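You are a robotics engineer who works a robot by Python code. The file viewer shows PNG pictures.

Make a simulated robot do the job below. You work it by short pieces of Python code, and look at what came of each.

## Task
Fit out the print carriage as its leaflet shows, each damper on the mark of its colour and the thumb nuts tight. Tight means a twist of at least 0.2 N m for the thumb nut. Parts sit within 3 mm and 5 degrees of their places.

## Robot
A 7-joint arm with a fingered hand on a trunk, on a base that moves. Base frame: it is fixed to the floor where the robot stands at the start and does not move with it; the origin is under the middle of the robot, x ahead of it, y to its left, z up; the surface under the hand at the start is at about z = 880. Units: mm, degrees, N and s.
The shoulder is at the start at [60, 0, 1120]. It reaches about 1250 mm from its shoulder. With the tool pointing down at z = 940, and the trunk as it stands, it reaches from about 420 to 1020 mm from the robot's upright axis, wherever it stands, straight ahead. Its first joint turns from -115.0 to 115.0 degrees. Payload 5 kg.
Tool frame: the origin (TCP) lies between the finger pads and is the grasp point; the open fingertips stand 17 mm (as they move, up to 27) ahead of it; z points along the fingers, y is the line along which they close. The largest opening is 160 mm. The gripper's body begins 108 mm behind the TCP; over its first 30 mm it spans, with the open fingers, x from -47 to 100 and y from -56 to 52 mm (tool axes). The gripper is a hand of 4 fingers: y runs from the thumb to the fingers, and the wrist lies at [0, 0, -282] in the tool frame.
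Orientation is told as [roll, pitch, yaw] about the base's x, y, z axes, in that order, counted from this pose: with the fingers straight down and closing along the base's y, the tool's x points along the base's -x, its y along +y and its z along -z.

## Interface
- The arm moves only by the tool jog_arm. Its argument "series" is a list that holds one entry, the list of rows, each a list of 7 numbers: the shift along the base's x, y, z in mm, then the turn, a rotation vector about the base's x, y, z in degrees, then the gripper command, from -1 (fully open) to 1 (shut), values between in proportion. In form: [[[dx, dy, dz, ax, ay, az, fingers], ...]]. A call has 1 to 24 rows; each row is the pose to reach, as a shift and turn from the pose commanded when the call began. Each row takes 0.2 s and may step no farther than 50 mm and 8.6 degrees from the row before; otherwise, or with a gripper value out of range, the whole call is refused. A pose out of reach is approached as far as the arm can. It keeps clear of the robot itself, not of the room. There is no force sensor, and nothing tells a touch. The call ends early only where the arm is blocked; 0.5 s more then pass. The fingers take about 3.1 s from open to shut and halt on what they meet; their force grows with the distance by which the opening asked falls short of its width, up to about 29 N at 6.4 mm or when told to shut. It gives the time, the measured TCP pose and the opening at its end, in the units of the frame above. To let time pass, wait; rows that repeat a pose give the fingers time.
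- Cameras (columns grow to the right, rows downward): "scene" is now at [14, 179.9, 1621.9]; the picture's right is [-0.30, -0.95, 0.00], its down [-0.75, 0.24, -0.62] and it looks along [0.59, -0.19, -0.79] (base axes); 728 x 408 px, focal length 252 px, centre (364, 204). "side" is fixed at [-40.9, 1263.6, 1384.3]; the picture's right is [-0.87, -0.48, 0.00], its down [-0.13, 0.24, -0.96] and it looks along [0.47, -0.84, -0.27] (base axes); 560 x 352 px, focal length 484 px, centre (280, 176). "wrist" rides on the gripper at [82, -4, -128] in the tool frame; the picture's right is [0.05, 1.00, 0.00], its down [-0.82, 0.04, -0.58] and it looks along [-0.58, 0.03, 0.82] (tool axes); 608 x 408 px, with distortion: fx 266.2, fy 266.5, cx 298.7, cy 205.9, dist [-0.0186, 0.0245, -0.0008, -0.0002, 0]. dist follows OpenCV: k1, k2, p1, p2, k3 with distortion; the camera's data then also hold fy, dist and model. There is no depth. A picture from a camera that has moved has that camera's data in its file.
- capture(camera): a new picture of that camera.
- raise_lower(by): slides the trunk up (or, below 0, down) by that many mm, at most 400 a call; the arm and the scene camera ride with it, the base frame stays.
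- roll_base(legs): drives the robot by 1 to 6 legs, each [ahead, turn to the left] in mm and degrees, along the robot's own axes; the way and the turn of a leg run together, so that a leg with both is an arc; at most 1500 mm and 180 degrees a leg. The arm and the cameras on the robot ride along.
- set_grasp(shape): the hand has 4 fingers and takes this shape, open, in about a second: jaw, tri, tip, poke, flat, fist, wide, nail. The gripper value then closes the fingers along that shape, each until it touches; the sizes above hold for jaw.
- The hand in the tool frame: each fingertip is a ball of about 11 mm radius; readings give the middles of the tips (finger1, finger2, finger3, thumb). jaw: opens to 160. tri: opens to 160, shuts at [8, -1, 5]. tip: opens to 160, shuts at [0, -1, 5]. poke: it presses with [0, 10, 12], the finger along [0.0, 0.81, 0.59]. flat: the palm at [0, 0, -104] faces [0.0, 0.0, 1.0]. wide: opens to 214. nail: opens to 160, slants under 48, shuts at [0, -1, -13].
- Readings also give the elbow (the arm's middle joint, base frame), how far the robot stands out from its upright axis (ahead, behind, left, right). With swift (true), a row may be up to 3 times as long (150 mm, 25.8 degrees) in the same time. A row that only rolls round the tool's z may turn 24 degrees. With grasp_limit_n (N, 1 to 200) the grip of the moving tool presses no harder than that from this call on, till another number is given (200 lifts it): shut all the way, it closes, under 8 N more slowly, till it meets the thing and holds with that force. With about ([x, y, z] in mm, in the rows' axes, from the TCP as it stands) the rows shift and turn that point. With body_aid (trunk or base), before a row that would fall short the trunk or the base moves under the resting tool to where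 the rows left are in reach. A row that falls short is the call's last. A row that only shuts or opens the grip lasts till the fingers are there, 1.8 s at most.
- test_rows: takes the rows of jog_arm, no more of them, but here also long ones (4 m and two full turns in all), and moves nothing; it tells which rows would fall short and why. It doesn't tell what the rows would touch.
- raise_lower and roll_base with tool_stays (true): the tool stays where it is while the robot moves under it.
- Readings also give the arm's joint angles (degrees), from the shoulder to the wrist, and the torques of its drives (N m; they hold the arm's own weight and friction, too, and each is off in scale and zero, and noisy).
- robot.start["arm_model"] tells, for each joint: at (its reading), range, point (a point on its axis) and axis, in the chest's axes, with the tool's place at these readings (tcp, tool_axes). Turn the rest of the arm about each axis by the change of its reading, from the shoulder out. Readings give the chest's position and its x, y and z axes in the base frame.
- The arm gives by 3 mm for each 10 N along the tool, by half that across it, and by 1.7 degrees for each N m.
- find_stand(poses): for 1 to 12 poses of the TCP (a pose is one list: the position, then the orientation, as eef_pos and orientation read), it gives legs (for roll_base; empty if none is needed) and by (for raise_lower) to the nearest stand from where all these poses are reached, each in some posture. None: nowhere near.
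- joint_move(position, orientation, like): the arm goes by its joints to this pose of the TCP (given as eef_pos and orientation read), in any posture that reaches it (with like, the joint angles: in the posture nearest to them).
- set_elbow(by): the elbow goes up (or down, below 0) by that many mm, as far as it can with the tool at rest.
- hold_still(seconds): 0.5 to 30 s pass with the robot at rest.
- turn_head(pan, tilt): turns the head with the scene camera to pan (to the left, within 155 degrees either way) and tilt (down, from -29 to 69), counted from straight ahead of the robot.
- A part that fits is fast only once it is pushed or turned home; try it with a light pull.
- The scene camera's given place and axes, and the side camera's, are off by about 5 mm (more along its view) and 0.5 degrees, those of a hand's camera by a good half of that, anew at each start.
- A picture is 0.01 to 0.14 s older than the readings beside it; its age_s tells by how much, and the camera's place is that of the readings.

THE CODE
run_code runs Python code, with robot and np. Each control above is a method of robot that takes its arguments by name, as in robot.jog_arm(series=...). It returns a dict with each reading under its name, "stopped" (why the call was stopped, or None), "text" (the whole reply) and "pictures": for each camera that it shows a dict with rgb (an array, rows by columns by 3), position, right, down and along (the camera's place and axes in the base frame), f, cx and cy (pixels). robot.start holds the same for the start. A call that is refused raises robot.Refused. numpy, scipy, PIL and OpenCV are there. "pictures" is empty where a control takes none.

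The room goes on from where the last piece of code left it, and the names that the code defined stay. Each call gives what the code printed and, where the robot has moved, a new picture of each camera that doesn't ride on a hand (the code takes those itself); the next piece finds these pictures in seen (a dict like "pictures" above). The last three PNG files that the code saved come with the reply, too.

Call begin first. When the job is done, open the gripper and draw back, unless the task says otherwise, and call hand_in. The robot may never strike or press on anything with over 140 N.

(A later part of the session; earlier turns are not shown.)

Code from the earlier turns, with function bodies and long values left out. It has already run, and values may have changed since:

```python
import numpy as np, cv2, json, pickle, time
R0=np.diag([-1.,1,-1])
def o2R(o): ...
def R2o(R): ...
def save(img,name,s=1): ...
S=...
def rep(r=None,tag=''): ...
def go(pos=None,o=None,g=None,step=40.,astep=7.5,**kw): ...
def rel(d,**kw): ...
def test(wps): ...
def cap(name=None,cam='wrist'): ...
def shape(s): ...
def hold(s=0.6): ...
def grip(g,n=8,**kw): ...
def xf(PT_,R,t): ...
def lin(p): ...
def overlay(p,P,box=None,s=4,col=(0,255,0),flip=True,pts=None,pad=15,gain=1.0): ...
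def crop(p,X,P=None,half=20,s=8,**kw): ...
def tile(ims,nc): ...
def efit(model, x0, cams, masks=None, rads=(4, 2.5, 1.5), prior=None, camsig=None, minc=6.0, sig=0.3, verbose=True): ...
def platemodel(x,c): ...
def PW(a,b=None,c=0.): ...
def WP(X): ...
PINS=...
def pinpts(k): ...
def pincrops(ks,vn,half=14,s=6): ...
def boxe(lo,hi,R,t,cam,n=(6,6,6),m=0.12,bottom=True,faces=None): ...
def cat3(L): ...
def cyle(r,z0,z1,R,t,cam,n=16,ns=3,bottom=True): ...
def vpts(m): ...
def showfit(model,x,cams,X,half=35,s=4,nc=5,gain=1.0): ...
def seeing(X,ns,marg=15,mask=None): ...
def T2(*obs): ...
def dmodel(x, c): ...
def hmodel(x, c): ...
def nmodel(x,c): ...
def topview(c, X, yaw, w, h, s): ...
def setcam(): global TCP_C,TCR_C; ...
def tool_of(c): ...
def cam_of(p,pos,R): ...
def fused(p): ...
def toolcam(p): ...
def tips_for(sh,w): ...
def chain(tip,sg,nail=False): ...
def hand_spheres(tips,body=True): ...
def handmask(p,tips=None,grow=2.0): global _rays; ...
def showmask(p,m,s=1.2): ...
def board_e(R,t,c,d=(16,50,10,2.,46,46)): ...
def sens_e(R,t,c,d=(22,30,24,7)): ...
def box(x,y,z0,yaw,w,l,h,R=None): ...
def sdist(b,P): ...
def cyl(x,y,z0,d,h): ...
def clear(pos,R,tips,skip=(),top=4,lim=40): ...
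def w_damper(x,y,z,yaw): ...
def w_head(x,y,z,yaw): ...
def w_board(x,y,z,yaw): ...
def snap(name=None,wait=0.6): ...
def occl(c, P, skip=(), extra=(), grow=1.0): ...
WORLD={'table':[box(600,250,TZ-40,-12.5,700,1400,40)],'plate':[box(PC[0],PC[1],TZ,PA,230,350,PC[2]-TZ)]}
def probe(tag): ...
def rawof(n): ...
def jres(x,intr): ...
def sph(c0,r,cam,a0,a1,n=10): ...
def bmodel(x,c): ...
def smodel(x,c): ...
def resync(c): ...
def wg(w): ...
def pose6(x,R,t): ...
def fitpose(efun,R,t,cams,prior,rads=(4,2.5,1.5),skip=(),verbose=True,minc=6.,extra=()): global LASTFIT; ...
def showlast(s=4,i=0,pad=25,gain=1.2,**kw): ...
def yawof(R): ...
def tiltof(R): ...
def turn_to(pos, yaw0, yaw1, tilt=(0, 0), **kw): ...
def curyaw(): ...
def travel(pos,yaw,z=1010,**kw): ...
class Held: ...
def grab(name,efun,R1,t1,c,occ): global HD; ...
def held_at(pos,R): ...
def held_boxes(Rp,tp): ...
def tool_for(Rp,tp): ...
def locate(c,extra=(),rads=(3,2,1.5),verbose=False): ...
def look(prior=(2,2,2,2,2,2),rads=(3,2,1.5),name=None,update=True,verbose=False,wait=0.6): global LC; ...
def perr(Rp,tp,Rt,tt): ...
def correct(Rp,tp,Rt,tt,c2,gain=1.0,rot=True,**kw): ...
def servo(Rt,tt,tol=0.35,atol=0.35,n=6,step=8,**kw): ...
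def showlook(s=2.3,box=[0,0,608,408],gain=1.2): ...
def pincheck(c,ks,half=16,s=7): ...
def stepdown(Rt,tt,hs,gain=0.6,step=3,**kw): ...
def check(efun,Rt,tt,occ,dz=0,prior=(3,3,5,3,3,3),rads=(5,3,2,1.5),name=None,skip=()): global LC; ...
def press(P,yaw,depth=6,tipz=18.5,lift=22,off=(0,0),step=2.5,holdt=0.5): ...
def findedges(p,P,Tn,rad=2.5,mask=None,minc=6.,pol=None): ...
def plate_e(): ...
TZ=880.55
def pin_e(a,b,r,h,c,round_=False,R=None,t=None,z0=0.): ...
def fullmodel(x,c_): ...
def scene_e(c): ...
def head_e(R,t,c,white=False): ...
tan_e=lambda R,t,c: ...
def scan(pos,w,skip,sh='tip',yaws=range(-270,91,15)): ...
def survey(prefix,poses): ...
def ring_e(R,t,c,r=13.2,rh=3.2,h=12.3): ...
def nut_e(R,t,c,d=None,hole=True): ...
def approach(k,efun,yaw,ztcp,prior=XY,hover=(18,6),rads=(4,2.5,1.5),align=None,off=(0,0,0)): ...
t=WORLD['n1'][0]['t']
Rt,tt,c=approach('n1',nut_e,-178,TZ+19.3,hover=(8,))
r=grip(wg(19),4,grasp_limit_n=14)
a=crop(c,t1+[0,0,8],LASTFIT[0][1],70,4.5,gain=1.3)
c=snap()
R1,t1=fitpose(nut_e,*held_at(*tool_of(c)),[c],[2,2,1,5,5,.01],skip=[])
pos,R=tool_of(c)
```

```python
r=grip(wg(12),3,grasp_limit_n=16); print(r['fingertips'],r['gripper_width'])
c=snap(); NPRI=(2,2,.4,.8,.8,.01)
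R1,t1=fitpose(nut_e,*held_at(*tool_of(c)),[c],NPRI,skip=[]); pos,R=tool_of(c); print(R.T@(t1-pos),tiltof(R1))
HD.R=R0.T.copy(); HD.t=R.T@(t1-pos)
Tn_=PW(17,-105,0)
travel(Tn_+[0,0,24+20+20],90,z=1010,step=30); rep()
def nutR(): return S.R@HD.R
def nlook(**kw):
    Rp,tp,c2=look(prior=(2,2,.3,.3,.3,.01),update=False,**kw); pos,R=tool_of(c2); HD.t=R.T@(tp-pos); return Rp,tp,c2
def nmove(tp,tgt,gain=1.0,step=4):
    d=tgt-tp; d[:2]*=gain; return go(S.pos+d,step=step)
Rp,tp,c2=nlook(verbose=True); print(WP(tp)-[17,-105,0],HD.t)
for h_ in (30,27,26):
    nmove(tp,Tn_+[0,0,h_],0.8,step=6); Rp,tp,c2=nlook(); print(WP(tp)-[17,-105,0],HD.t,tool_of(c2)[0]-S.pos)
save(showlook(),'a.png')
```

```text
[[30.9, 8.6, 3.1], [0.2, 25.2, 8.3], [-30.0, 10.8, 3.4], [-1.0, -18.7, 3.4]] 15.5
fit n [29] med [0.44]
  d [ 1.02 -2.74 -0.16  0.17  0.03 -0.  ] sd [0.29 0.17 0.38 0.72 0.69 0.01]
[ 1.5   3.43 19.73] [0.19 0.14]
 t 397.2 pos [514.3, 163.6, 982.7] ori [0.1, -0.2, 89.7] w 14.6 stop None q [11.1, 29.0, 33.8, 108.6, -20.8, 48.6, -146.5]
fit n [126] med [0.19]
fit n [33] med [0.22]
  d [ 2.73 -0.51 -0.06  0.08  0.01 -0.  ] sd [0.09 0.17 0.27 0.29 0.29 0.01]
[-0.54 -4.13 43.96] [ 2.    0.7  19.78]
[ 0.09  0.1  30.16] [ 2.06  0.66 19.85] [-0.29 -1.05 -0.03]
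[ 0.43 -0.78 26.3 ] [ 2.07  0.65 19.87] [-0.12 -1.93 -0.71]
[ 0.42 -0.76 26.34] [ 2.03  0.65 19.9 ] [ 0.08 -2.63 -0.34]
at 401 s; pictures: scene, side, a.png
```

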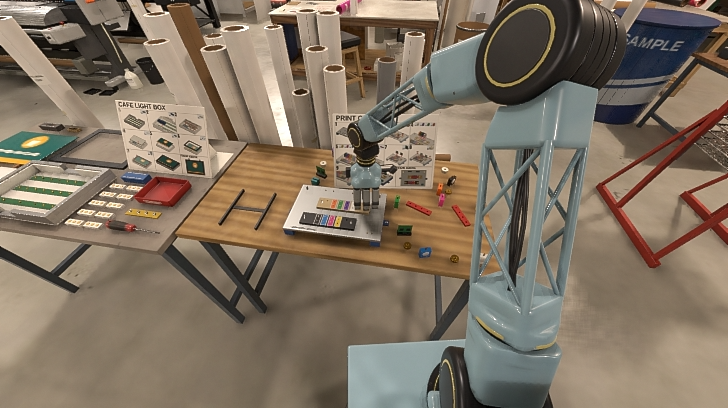

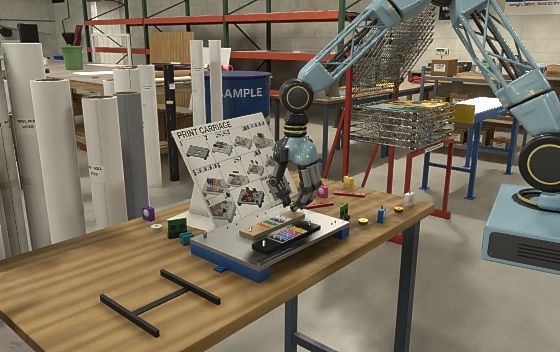

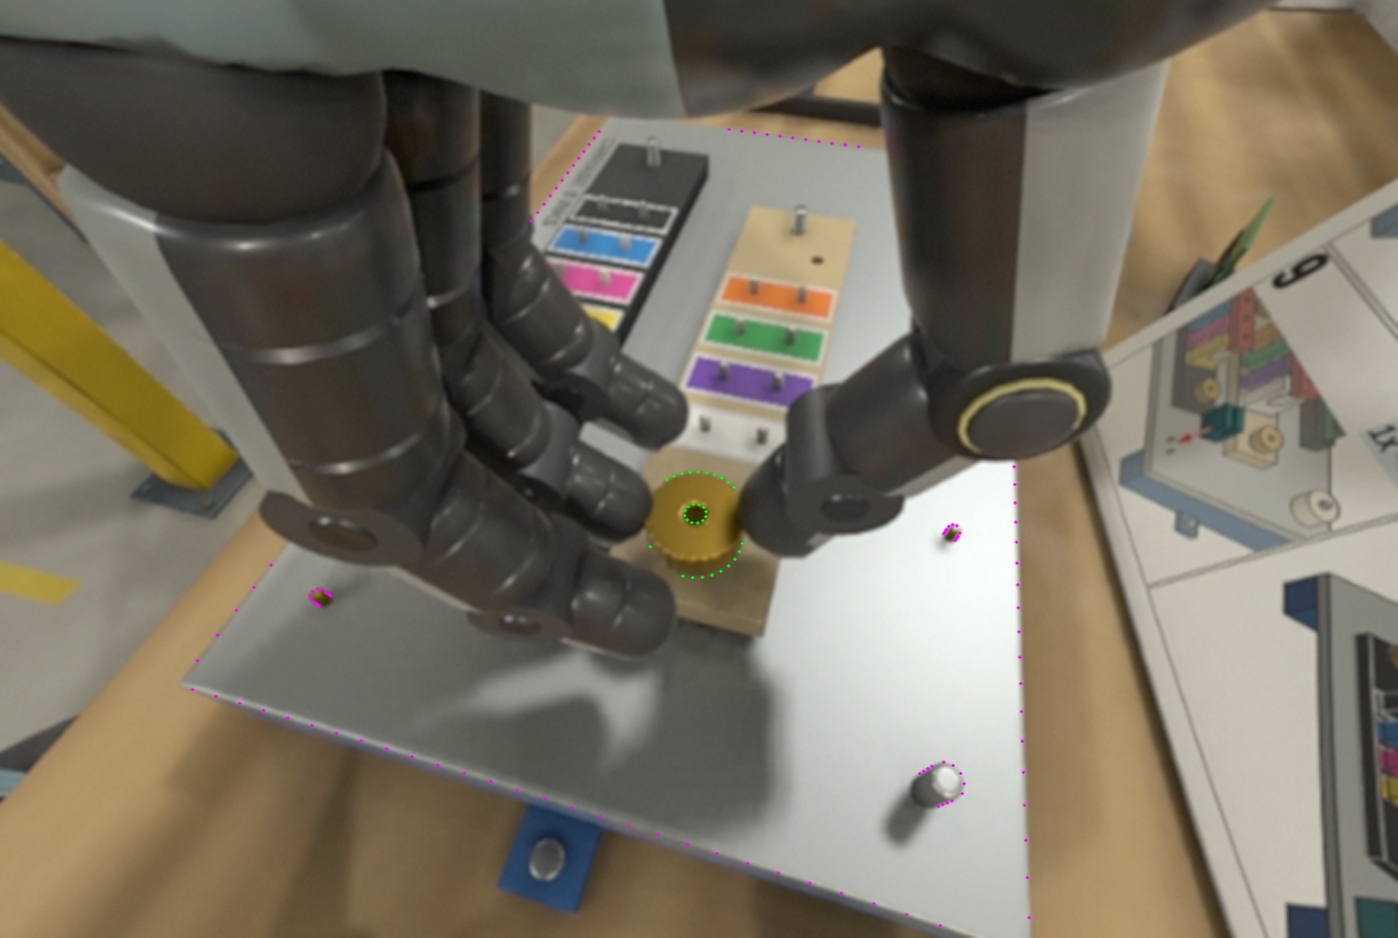

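```python
print(S.last['fingertips'],S.last['gripper_width'])
c=LC; Rp,tp=held_at(*tool_of(c)); pos,R=tool_of(c)
ims=[crop(c,tp+[0,0,8],None,36,9,gain=1.3)]
for pr in ((3,3,.3,.3,.3,.01),(3,3,4,.3,.3,.01),(3,3,4,10,10,.01)):
    R1,t1=fitpose(nut_e,Rp,tp,[c],pr,rads=(2,1.5),skip=[]); print(R.T@(t1-pos),R.T@R1[:,2])
ims.append(crop(c,tp+[0,0,8],LASTFIT[0][1],36,9,gain=1.3))
save(tile(ims,2),'a.png')
q=cap(None,'side'); save(crop(q,tp,None,30,12,flip=False,gain=1.3),'b.png')
```

```text
[[30.1, 12.8, 5.0], [-0.3, 21.6, 7.1], [-29.5, 14.9, 5.1], [-0.1, -22.7, 5.0]] 14.6
fit n [32] med [0.35]
  d [-0.    0.02 -0.03  0.06 -0.   -0.  ] sd [0.1  0.21 0.29 0.29 0.29 0.01]
[ 2.01  0.65 19.93] [ 0.  0. -1.]
fit n [32] med [0.25]
  d [-0.02  0.68 -1.    0.08 -0.01 -0.  ] sd [0.1  0.5  0.75 0.29 0.29 0.01]
[ 1.36  0.68 20.9 ] [ 0.  0. -1.]
fit n [32] med [0.25]
  d [ 0.39  1.46 -1.44  3.8  -3.11 -0.  ] sd [0.26 0.56 0.74 1.5  1.49 0.01]
[ 0.58  0.27 21.34] [ 0.07  0.05 -1.  ]
at 401 s; pictures: a.png, b.png
```

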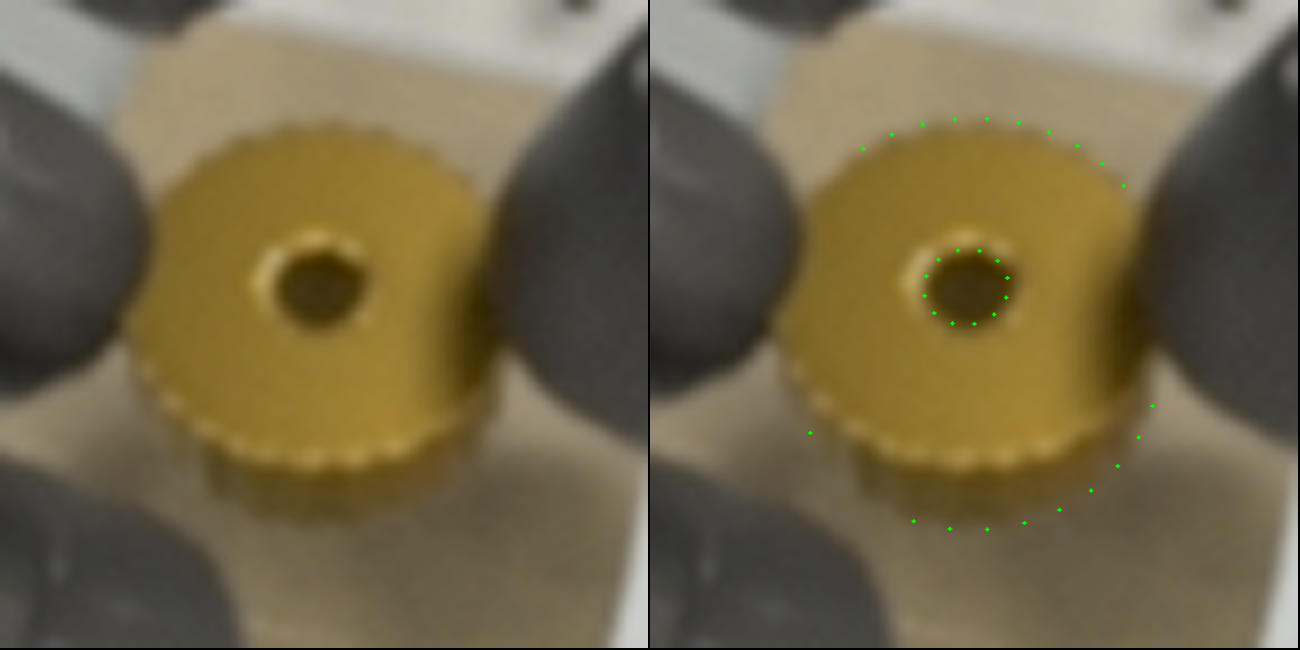

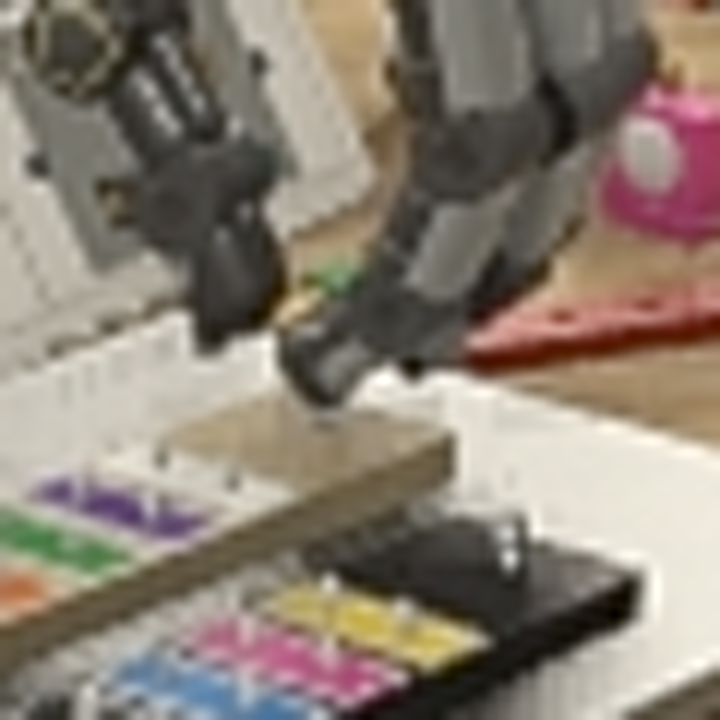

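```python
HD.t=np.array([1.0,0.6,21.5])
def nlook(zp=.01,**kw):
    Rp,tp,c2=look(prior=(2,2,zp,.1,.1,.01),update=False,**kw); pos,R=tool_of(c2); HD.t=R.T@(tp-pos); return Rp,tp,c2
Rp,tp,c2=nlook(); 
for h_ in (26,25.5,24.5,23.5,22.5,21.5):
    nmove(tp,Tn_+[0,0,h_],0.7,step=3); Rp,tp,c2=nlook(); print(h_,WP(tp)-[17,-105,0],HD.t,tool_of(c2)[0]-S.pos,c2['tq'])
save(crop(c2,tp+[0,0,8],LASTFIT[0][1],50,9,gain=1.3),'a.png')
```

```text
26 [-0.11  0.42 25.92] [ 0.98  0.6  21.5 ] [ 0.02 -2.22 -0.45] [ -1.34 -31.6    5.35 -12.73   0.43  -0.11  -0.36]
25.5 [-0.15  0.44 26.05] [ 0.97  0.6  21.5 ] [-0.02 -1.89  0.1 ] [ -1.76 -31.56   4.59 -12.03   0.34  -0.07  -0.28]
24.5 [ 0.02  0.58 24.15] [ 0.99  0.62 21.5 ] [ 0.09 -1.49 -0.24] [ -0.92 -31.5    4.82 -12.57   0.45  -0.2   -0.38]
23.5 [-0.52  0.26 24.05] [ 0.63  0.55 21.5 ] [-0.46 -1.63  0.3 ] [ -1.43 -31.54   4.99 -12.41   0.4   -0.13  -0.36]
22.5 [-0.24  0.17 22.47] [ 1.01  0.59 21.5 ] [-0.45 -1.16  0.27] [ -1.55 -31.79   5.13 -12.43   0.38  -0.11  -0.32]
21.5 [-0.16  0.28 22.15] [ 1.06  0.61 21.5 ] [-0.47 -0.87  0.92] [ -1.51 -31.92   4.95 -12.26   0.38  -0.13  -0.31]
at 409 s; pictures: scene, side, a.png
```

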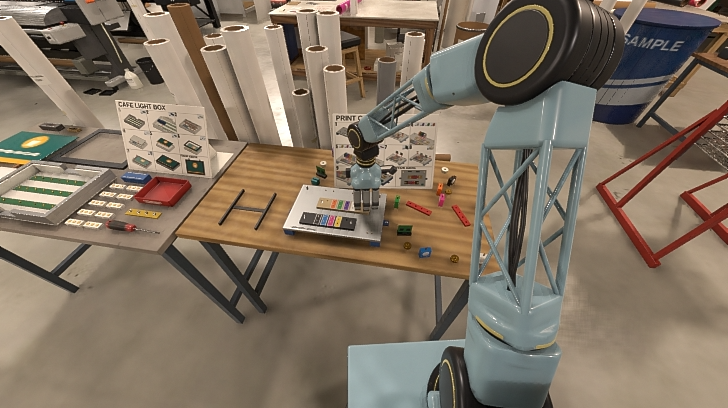

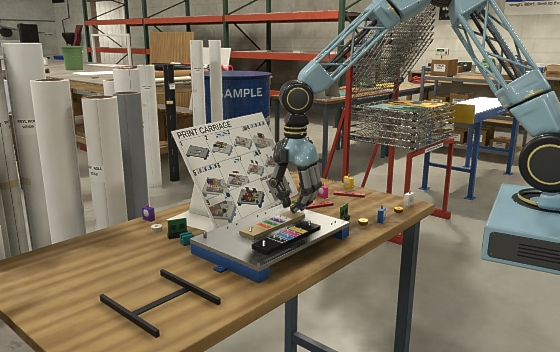

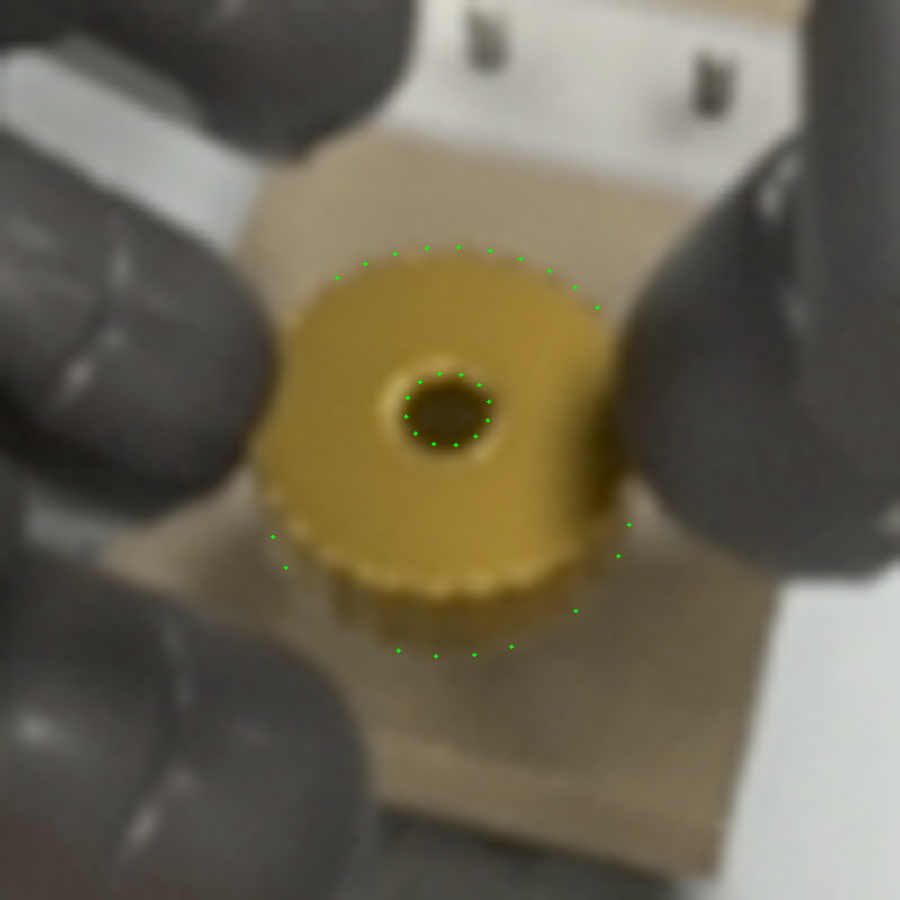

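```python
for h_ in (20.5,19,17.5,16,14.5):
    nmove(tp,Tn_+[0,0,h_],0.7,step=3); Rp,tp,c2=nlook(); e=WP(tp)-[17,-105,0]; lag=tool_of(c2)[0]-S.pos; print(h_,e,HD.t,lag,c2['tq'])
    if lag[2]>2 or abs(HD.t[0]-1)>0.8: break
save(crop(c2,tp+[0,0,8],LASTFIT[0][1],50,9,gain=1.3),'a.png')
```

```text
20.5 [-0.11 -0.23 20.79] [ 0.8   0.77 21.5 ] [-0.44 -1.41  1.2 ] [ -0.8  -32.16   4.72 -12.34   0.29   0.    -0.27]
19 [ 0.01 -0.05 18.16] [ 0.6   0.73 21.5 ] [-0.44 -1.64  0.37] [ -0.24 -32.03   4.08 -12.19   0.06   0.09  -0.29]
17.5 [ 0.   -0.06 18.17] [ 0.58  0.74 21.5 ] [-0.44 -1.7   1.04] [ -0.33 -32.15   3.57 -12.41   0.04   0.07  -0.38]
16 [-0.17  1.09 16.47] [ 0.39  1.43 21.5 ] [ 0.28 -0.78  1.5 ] [  0.38 -29.49   2.94  -9.97   0.17   0.9   -0.36]
14.5 [-0.15  1.54 15.29] [-0.2   1.62 21.5 ] [ 0.54 -0.18  2.3 ] [  0.97 -27.93   1.9   -8.48  -0.05   1.19  -0.32]
at 414 s; pictures: scene, side, a.png
```

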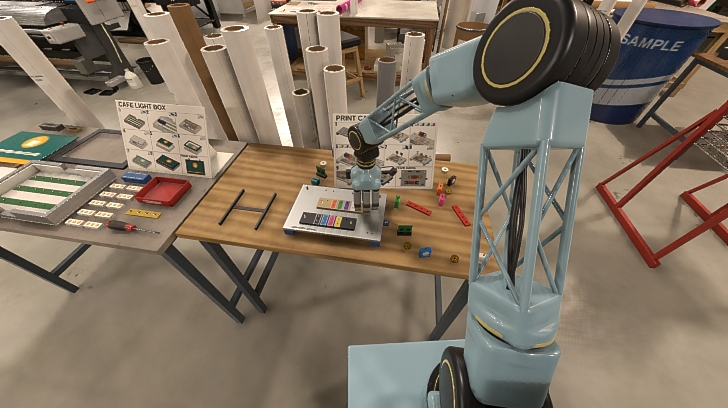

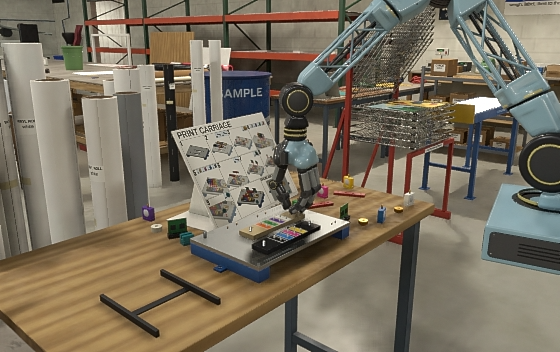

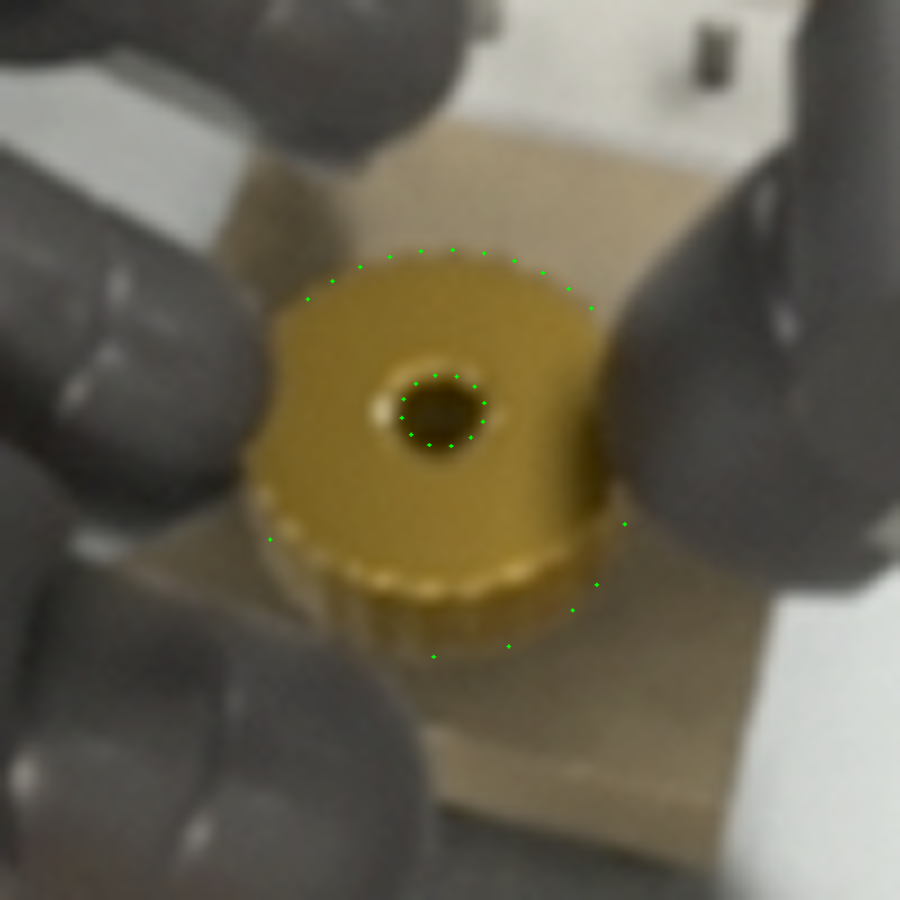

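```python
rel([0,0,1.5]); grip(wg(36),3)
h11=r'''
def nutheight(c2,stud,h0,rads=(4,2.5,1.5),zp=5):
    T_=PW(*PINS[stud][:2],h0)
    R1,t1=fitpose(nut_e,np.eye(3),T_,[c2],(.15,.15,zp,.1,.1,.01),rads=rads,skip=None,verbose=False)
    return WP(t1)[2]
def nsee(stud,h0,wait=0.6):
    global LC
    c=snap(wait=wait); LC=locate(c,extra=[cyl(*PW(*PINS[stud][:2],h0),26,14)]); return nutheight(LC,stud,h0),LC
def nut_tool(stud,ztcp,yaw,off=(0,0.5)):
    R=o2R([0,0,yaw]); return PW(*PINS[stud][:2],ztcp)-R@[off[0],off[1],0],R
def goto_vis(pos,R,stud,h0,n=2,tol=0.5):
    for i in range(n+1):
        h_,c2=nsee(stud,h0); p,Rm=tool_of(c2); e=p-pos
        if np.linalg.norm(e)<tol or i==n: break
        if i==0: resync(c2)
        else: S.pos=S.pos+0.7*(p-S.pos)
        go(pos,R,step=5)
    return h_,c2,e
'''
open('h11.py','w').write(h11); exec(h11)
h_,c2=nsee('sTR',18); print('nut h',h_,WP(tool_of(c2)[0]))
save(crop(c2,PW(17,-105,h_+8),LASTFIT[0][1],50,9,gain=1.3),'a.png')
for y0 in (110,120):
    pos,R=nut_tool('sTR',36,y0); print(y0,clear(pos,R,tips_for('jaw',36),skip=['pin_sTR']))
print(S.last['joint angles'])
print(test([nut_tool('sTR',36,y) for y in (110,50,-10,-70,-130,-170,-190,-210)]))
```

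```text
nut h 18.213126746040984 [  18.15 -105.5    35.61]
110 [(7.0, 'tan', 1), (18.0, 'blk', 2), (19.0, 'plate', 0), (36.3, 'pin_sKR', 2)]
120 [(7.3, 'tan', 1), (19.0, 'plate', 0), (21.4, 'blk', 2)]
[10.0, 31.3, 32.6, 109.2, -22.6, 46.0, -145.0]
would fall short: row 5, 6, 7, 8 (row 5: joint 7 at its end (1 is at the shoulder); short by 0.0 mm and 73.0 degrees; another posture of the arm reaches the last pose; with body_aid the robot looks for a place from which the rows are in reach)
fingertips at the last pose, as now bent (base frame): [[527.0, 125.0, 949.0], [501.0, 139.0, 948.0], [475.0, 155.0, 949.0], [531.0, 191.0, 951.0]]
at 417 s; pictures: scene, side, a.png
```

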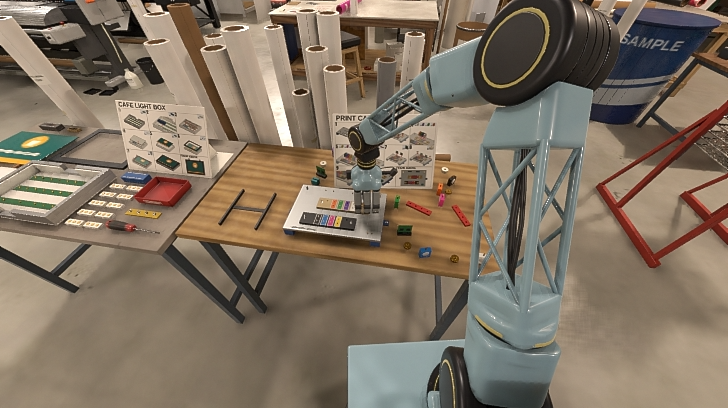

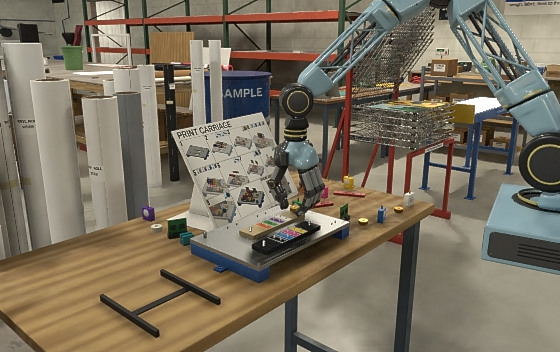

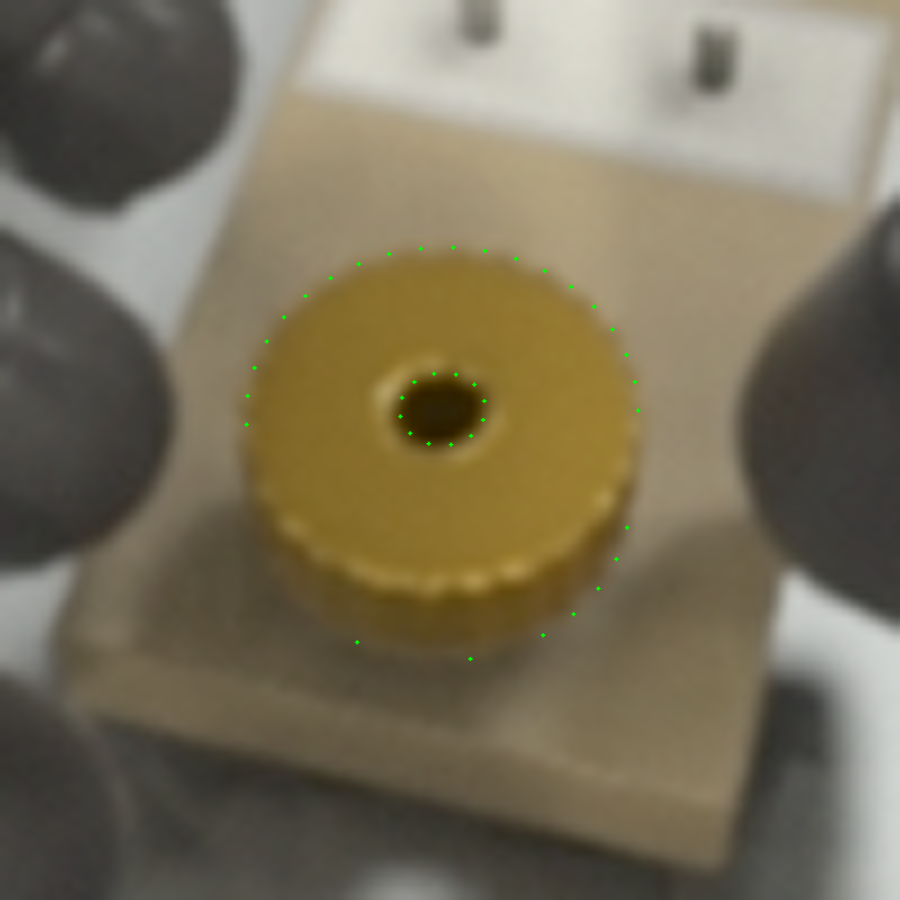

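```python
pos,R=nut_tool('sTR',36,90); h_,c2,e=goto_vis(pos,R,'sTR',18.2); print(h_,e); resync(c2)
grip(wg(12),4,grasp_limit_n=16); print(S.last['fingertips'],S.last['gripper_width'])
h_,c2=nsee('sTR',h_); print('gripped',h_,WP(tool_of(c2)[0]),c2['tq'])
yaw=90; ims=[]
for i in range(4):
    yaw-=40; pos,R=nut_tool('sTR',h_+18-2.0,yaw); r=go(pos,R,astep=7)
    tq=r['joint torques']
    h_,c2=nsee('sTR',h_); p,Rm=tool_of(c2); print(yaw,'h %.2f'%h_,'tool',WP(p)-[17,-105,0],'yaw lag %.2f'%((R2o(Rm)[2]-yaw+180)%360-180),'tq',c2['tq'],tq[6],S.last['fingertips'][1],S.last['fingertips'][3])
    ims.append(crop(c2,PW(17,-105,h_+8),LASTFIT[0][1],40,5,gain=1.3))
save(tile(ims,4),'a.png')
```

```text
18.179312587421805 [-0.47  0.16  0.07]
[[29.4, 11.0, 3.1], [-0.3, 22.5, 7.1], [-30.1, 13.2, 4.0], [-0.4, -22.3, 3.6]] 19.4
gripped 17.498261376084656 [  18.41 -104.46   35.2 ] [ -2.22 -31.63   5.72  -9.93   0.83   0.92  -0.32]
50 h 17.14 tool [ 1.92 -0.72 34.8 ] yaw lag 0.08 tq [ -2.85 -30.72   3.93 -10.56   0.93   0.24  -0.26] -0.35 [-0.3, 22.5, 7.1] [0.5, -21.1, 3.5]
10 h 17.32 tool [ 1.03 -1.69 33.84] yaw lag 0.12 tq [ -4.73 -29.06   4.68 -10.36   1.53  -0.14  -0.34] -0.26 [-0.3, 22.5, 7.1] [0.1, -22.0, 3.2]
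-30 h 17.57 tool [-0.23 -1.67 34.17] yaw lag 0.28 tq [ -4.53 -30.91   3.28 -12.11   1.27  -0.75  -0.37] -0.33 [-0.3, 22.5, 7.1] [0.4, -21.9, 3.6]
-70 h 17.64 tool [-1.47 -1.11 34.27] yaw lag 0.06 tq [ -2.08 -31.49   0.44 -13.9    0.77  -1.36  -0.36] -0.41 [-0.3, 22.5, 7.1] [0.4, -21.9, 3.6]
at 431 s; pictures: scene, side, a.png
```

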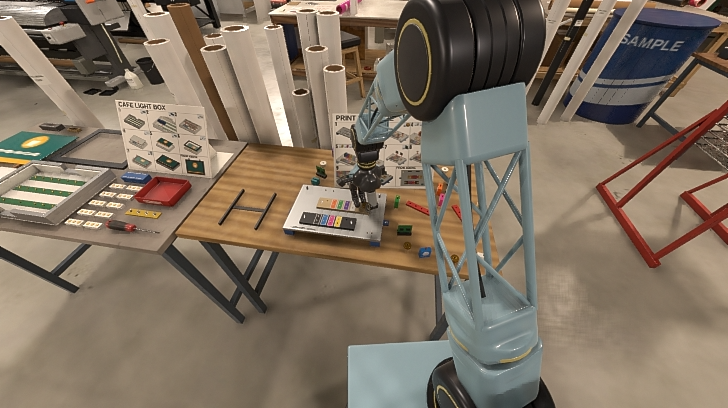

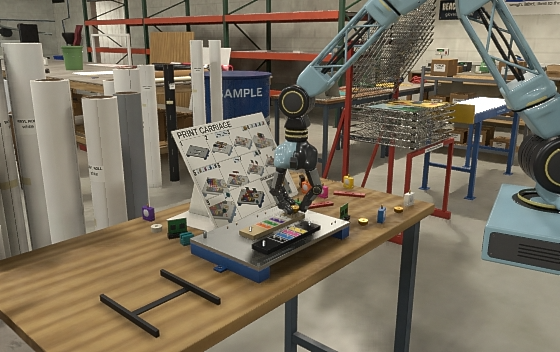

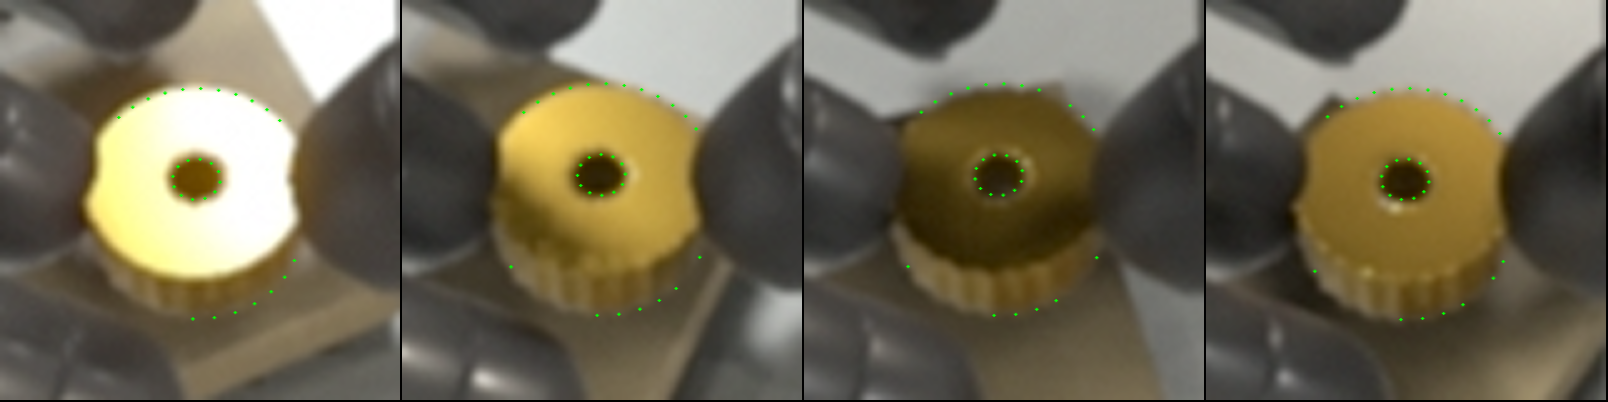

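```python
ims=[]
for i in range(3):
    yaw-=45; pos,R=nut_tool('sTR',h_+17.5-2.0,yaw,off=(0,3)); r=go(pos,R,astep=7)
    tq=r['joint torques']
    h_,c2=nsee('sTR',h_); p,Rm=tool_of(c2); print(yaw,'h %.2f'%h_,'tool',WP(p)-[17,-105,0],'yaw lag %.2f'%((R2o(Rm)[2]-yaw+180)%360-180),'tq',c2['tq'],tq[6],S.last['fingertips'][1],S.last['fingertips'][3],c2['q'][6])
    ims.append(crop(c2,PW(17,-105,h_+8),LASTFIT[0][1],40,5,gain=1.3))
print(clear(S.pos,S.R,tips_for('jaw',36),skip=['pin_sTR']))
grip(wg(36),3); h_,c2=nsee('sTR',h_); print('released',h_); ims.append(crop(c2,PW(17,-105,h_+8),LASTFIT[0][1],40,5,gain=1.3))
save(tile(ims,4),'a.png')
```

```text
-115 h 17.21 tool [-3.05  0.56 34.56] yaw lag 0.16 tq [ -1.27 -30.38  -2.81 -11.84   0.48  -0.45  -0.29] -0.35 [-0.6, 23.6, 8.2] [-0.7, -21.0, 4.5] 31.0
-160 h 17.37 tool [-2.17  3.07 33.73] yaw lag 0.20 tq [ -3.   -29.47  -2.45 -10.86   1.02  -0.31  -0.27] -0.29 [0.4, 25.3, 7.9] [0.1, -20.1, 5.0] 69.2
-205 h 16.50 tool [ 0.14  3.36 33.06] yaw lag 0.21 tq [ -3.26 -30.26  -4.81 -11.71   0.95   0.1   -0.29] -0.42 [0.2, 24.2, 7.0] [0.1, -20.1, 5.0] 107.9
[(4.3, 'tan', 3), (15.9, 'plate', 0), (36.5, 'pin_postR', 0), (39.4, 'blk', 2)]
released 16.266720764159686
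at 441 s; pictures: scene, side, a.png
```

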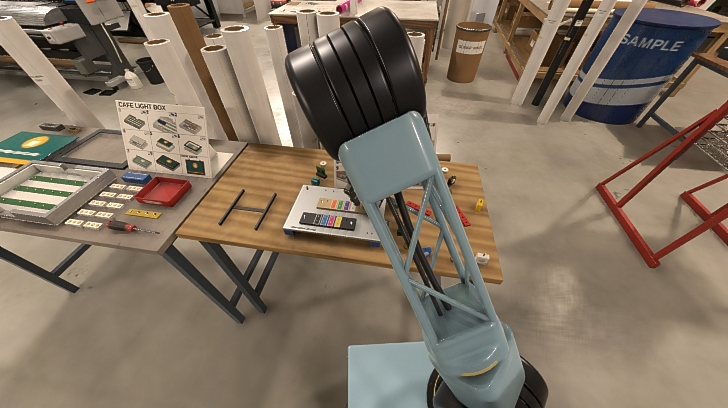

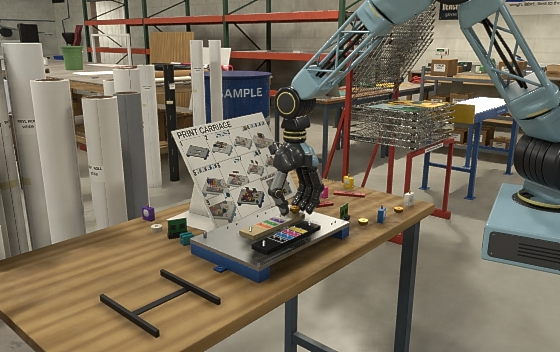

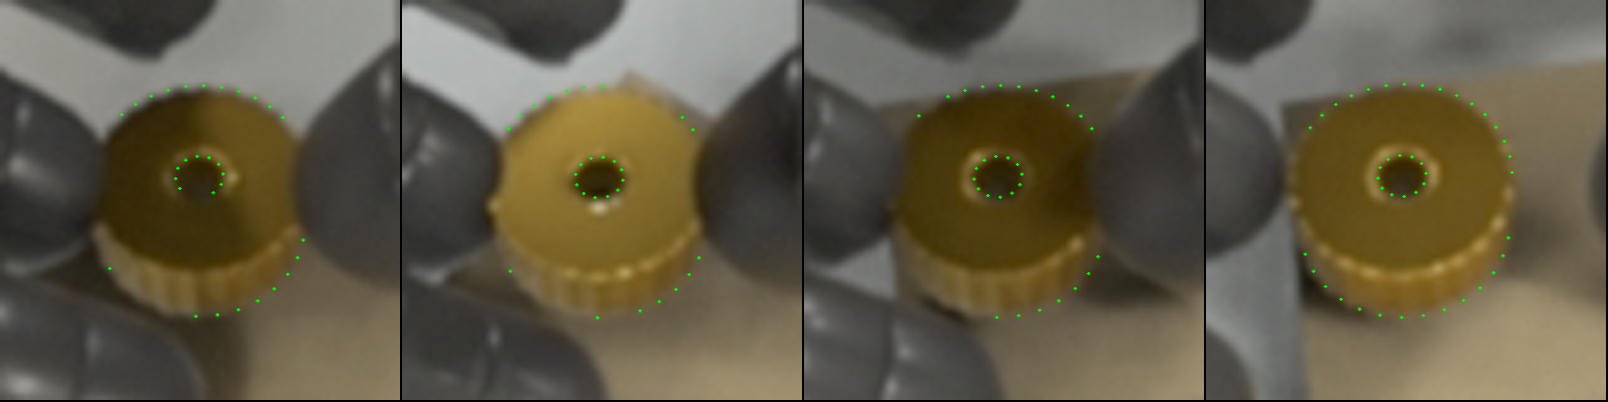

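```python
h12=r'''
def windback(stud,h_,y0,zlift=50):
    y=curyaw(); P=PW(*PINS[stud][:2],zlift)
    go([S.pos[0],S.pos[1],P[2]],step=8); turn_to(P,y,y0,astep=8.4)
def stroke(stud,h_,y0,y1,lim=16,wcmd=12,dy=45,push=1.5,pitch=2.0,tqstop=0.25,verbose=True,release=True,zmin=32.8):
    z=max(h_+17.5,zmin+0.3); pos,R=nut_tool(stud,z,y0,off=(0,1)); go(pos,R,step=8)
    h_,c2,e=goto_vis(pos,R,stud,h_); resync(c2); print('start h %.2f'%h_,'e',e,'tq7',c2['tq'][6],'q7',c2['q'][6])
    grip(wg(wcmd),3,grasp_limit_n=lim); z0=WP(S.pos)[2]; yaw=y0; log=[]; h0=h_; ims=[]
    while yaw>y1+1e-6:
        yaw=max(y1,yaw-dy); zt=max(zmin-0.3,z0-push-pitch*(y0-yaw)/360)
        pos,R=nut_tool(stud,zt,yaw,off=(0,2.6)); r=go(pos,R,astep=7.5); t1=r['joint torques'][6]
        h_,c2=nsee(stud,h_,wait=0.5); p,Rm=tool_of(c2); t2=c2['tq'][6]; log.append((yaw,h_,t1,t2))
        if verbose: print(' ',yaw,'h %.2f'%h_,'tool',Rm.T@(PW(*PINS[stud][:2],h_)-p),'yawlag %.2f'%((R2o(Rm)[2]-yaw+180)%360-180),'tq7',t1,t2,'tq56',c2['tq'][4:6],'q7',c2['q'][6],r['stopped'] or '')
        ims.append(crop(c2,PW(*PINS[stud][:2],h_+8),LASTFIT[0][1],40,4,gain=1.3))
        if r['stopped'] or abs((t1+t2)/2-TQ0)>tqstop: print('  torque up'); break
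    if release:
        grip(wg(36),3); h_,c2=nsee(stud,h_); print('released h %.2f'%h_,'tq7',c2['tq'][6]); ims.append(crop(c2,PW(*PINS[stud][:2],h_+8),LASTFIT[0][1],40,4,gain=1.3))
    save(tile(ims,5),'a.png'); return h_,yaw,log
TQ0=-0.32
'''
open('h12.py','w').write(h12); exec(h12)
windback('sTR',h_,90)
h_,yaw,log=stroke('sTR',h_,90,-235)
```

```text
start h 17.24 e [ 0.   -0.07 -0.36] tq7 -0.34 q7 -146.6
  45 h 16.13 tool [-0.23  2.97 16.57] yawlag -0.09 tq7 -0.3 -0.3 tq56 [0.92 0.34] q7 -108.1 
  0 h 17.05 tool [ 0.07  3.34 15.6 ] yawlag 0.02 tq7 -0.33 -0.27 tq56 [ 0.64 -0.23] q7 -70.8 
  -45 h 16.70 tool [-0.23  3.02 15.83] yawlag -0.07 tq7 -0.35 -0.33 tq56 [ 0.91 -0.66] q7 -31.7 
  -90 h 16.91 tool [-0.03  3.76 15.84] yawlag 0.42 tq7 -0.38 -0.32 tq56 [ 0.34 -0.43] q7 7.4 
  -135 h 16.38 tool [-0.01  3.34 16.  ] yawlag 0.09 tq7 -0.3 -0.28 tq56 [ 0.16 -0.85] q7 46.2 
  -180 h 16.25 tool [ 0.04  3.1  15.81] yawlag 0.18 tq7 -0.38 -0.36 tq56 [-0.18 -0.29] q7 84.5 
  -225 h 15.37 tool [-0.33  2.97 16.42] yawlag -0.02 tq7 -0.4 -0.31 tq56 [-0.19 -0.04] q7 122.2 
  -235 h 15.50 tool [-0.44  3.1  16.42] yawlag 0.06 tq7 -0.37 -0.31 tq56 [-0.23 -0.21] q7 130.6 
released h 15.56 tq7 -0.36
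at 472 s; pictures: scene, side, a.png
```

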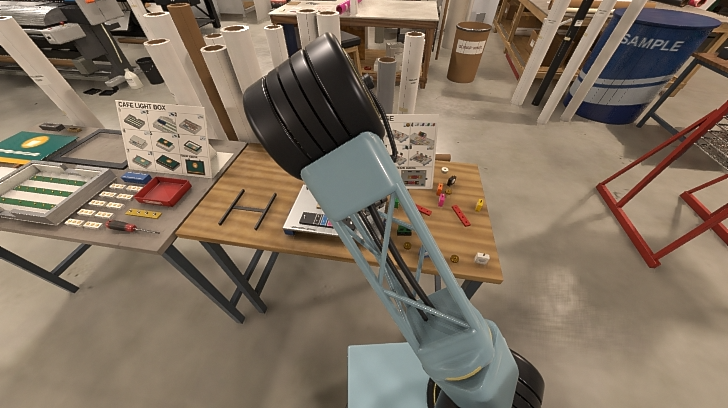

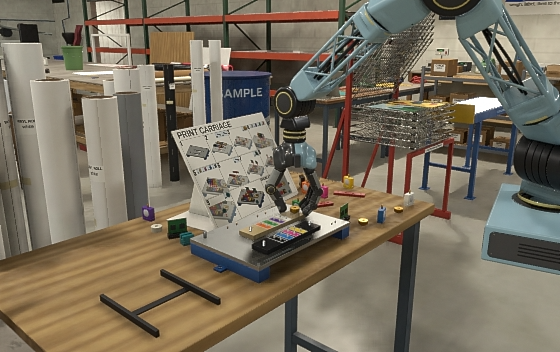

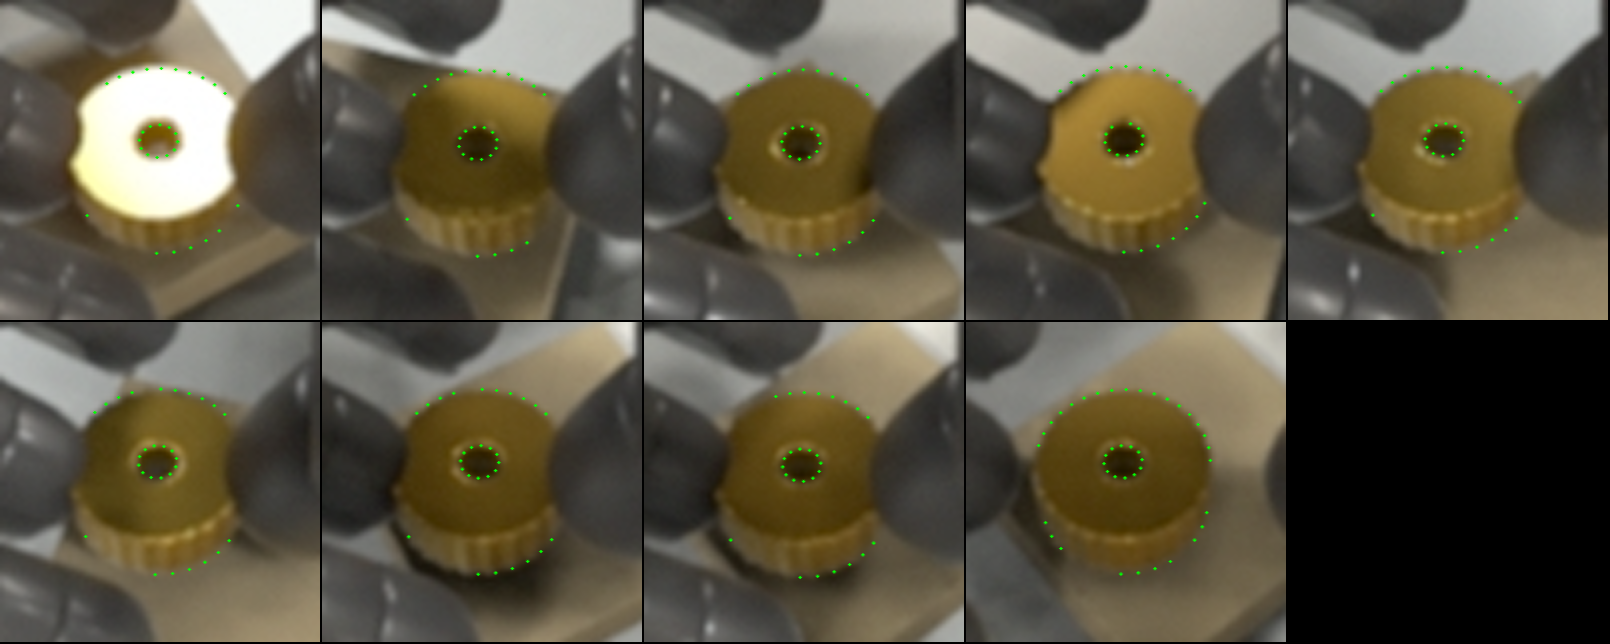

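```python
for k in range(5):
    windback('sTR',h_,100)
    h_,yaw,log=stroke('sTR',h_,100,-250,dy=50 if h_>13.6 else 25,pitch=1.0,push=1.0,verbose=False,tqstop=0.15)
    print([(l[0],round(l[1],1),l[2],l[3]) for l in log])
    if yaw>-250 or abs(log[-1][3]-TQ0)>0.15: break
```

```text
start h 16.17 e [ 0.19  0.01 -0.48] tq7 -0.34 q7 -157.2
released h 14.97 tq7 -0.32
[(50, np.float64(15.5), -0.52, np.float64(-0.24)), (0, np.float64(16.1), -0.31, np.float64(-0.38)), (-50, np.float64(15.7), -0.31, np.float64(-0.36)), (-100, np.float64(14.9), -0.26, np.float64(-0.28)), (-150, np.float64(15.8), -0.26, np.float64(-0.32)), (-200, np.float64(14.8), -0.38, np.float64(-0.3)), (-250, np.float64(14.9), -0.29, np.float64(-0.38))]
start h 15.50 e [ 0.05  0.46 -0.79] tq7 -0.4 q7 -159.0
released h 13.94 tq7 -0.31
[(50, np.float64(14.4), -0.29, np.float64(-0.33)), (0, np.float64(15.1), -0.4, np.float64(-0.27)), (-50, np.float64(14.9), -0.32, np.float64(-0.29)), (-100, np.float64(14.8), -0.31, np.float64(-0.4)), (-150, np.float64(14.6), -0.25, np.float64(-0.35)), (-200, np.float64(13.8), -0.38, np.float64(-0.34)), (-250, np.float64(13.8), -0.3, np.float64(-0.31))]
start h 14.43 e [0.02 0.42 0.04] tq7 -0.29 q7 -161.3
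released h 13.44 tq7 -0.39
[(50, np.float64(13.3), -0.34, np.float64(-0.21)), (0, np.float64(13.8), -0.32, np.float64(-0.36)), (-50, np.float64(13.8), -0.31, np.float64(-0.35)), (-100, np.float64(13.0), -0.31, np.float64(-0.31)), (-150, np.float64(13.5), -0.25, np.float64(-0.28)), (-200, np.float64(13.0), -0.44, np.float64(-0.24)), (-250, np.float64(13.5), -0.24, np.float64(-0.24))]
start h 13.87 e [ 0.34  0.11 -0.24] tq7 -0.32 q7 -161.9
  torque up
released h 14.30 tq7 -0.31
[(75, np.float64(13.0), -0.11, np.float64(-0.11))]
at 593 s; pictures: scene, side, a.png
```

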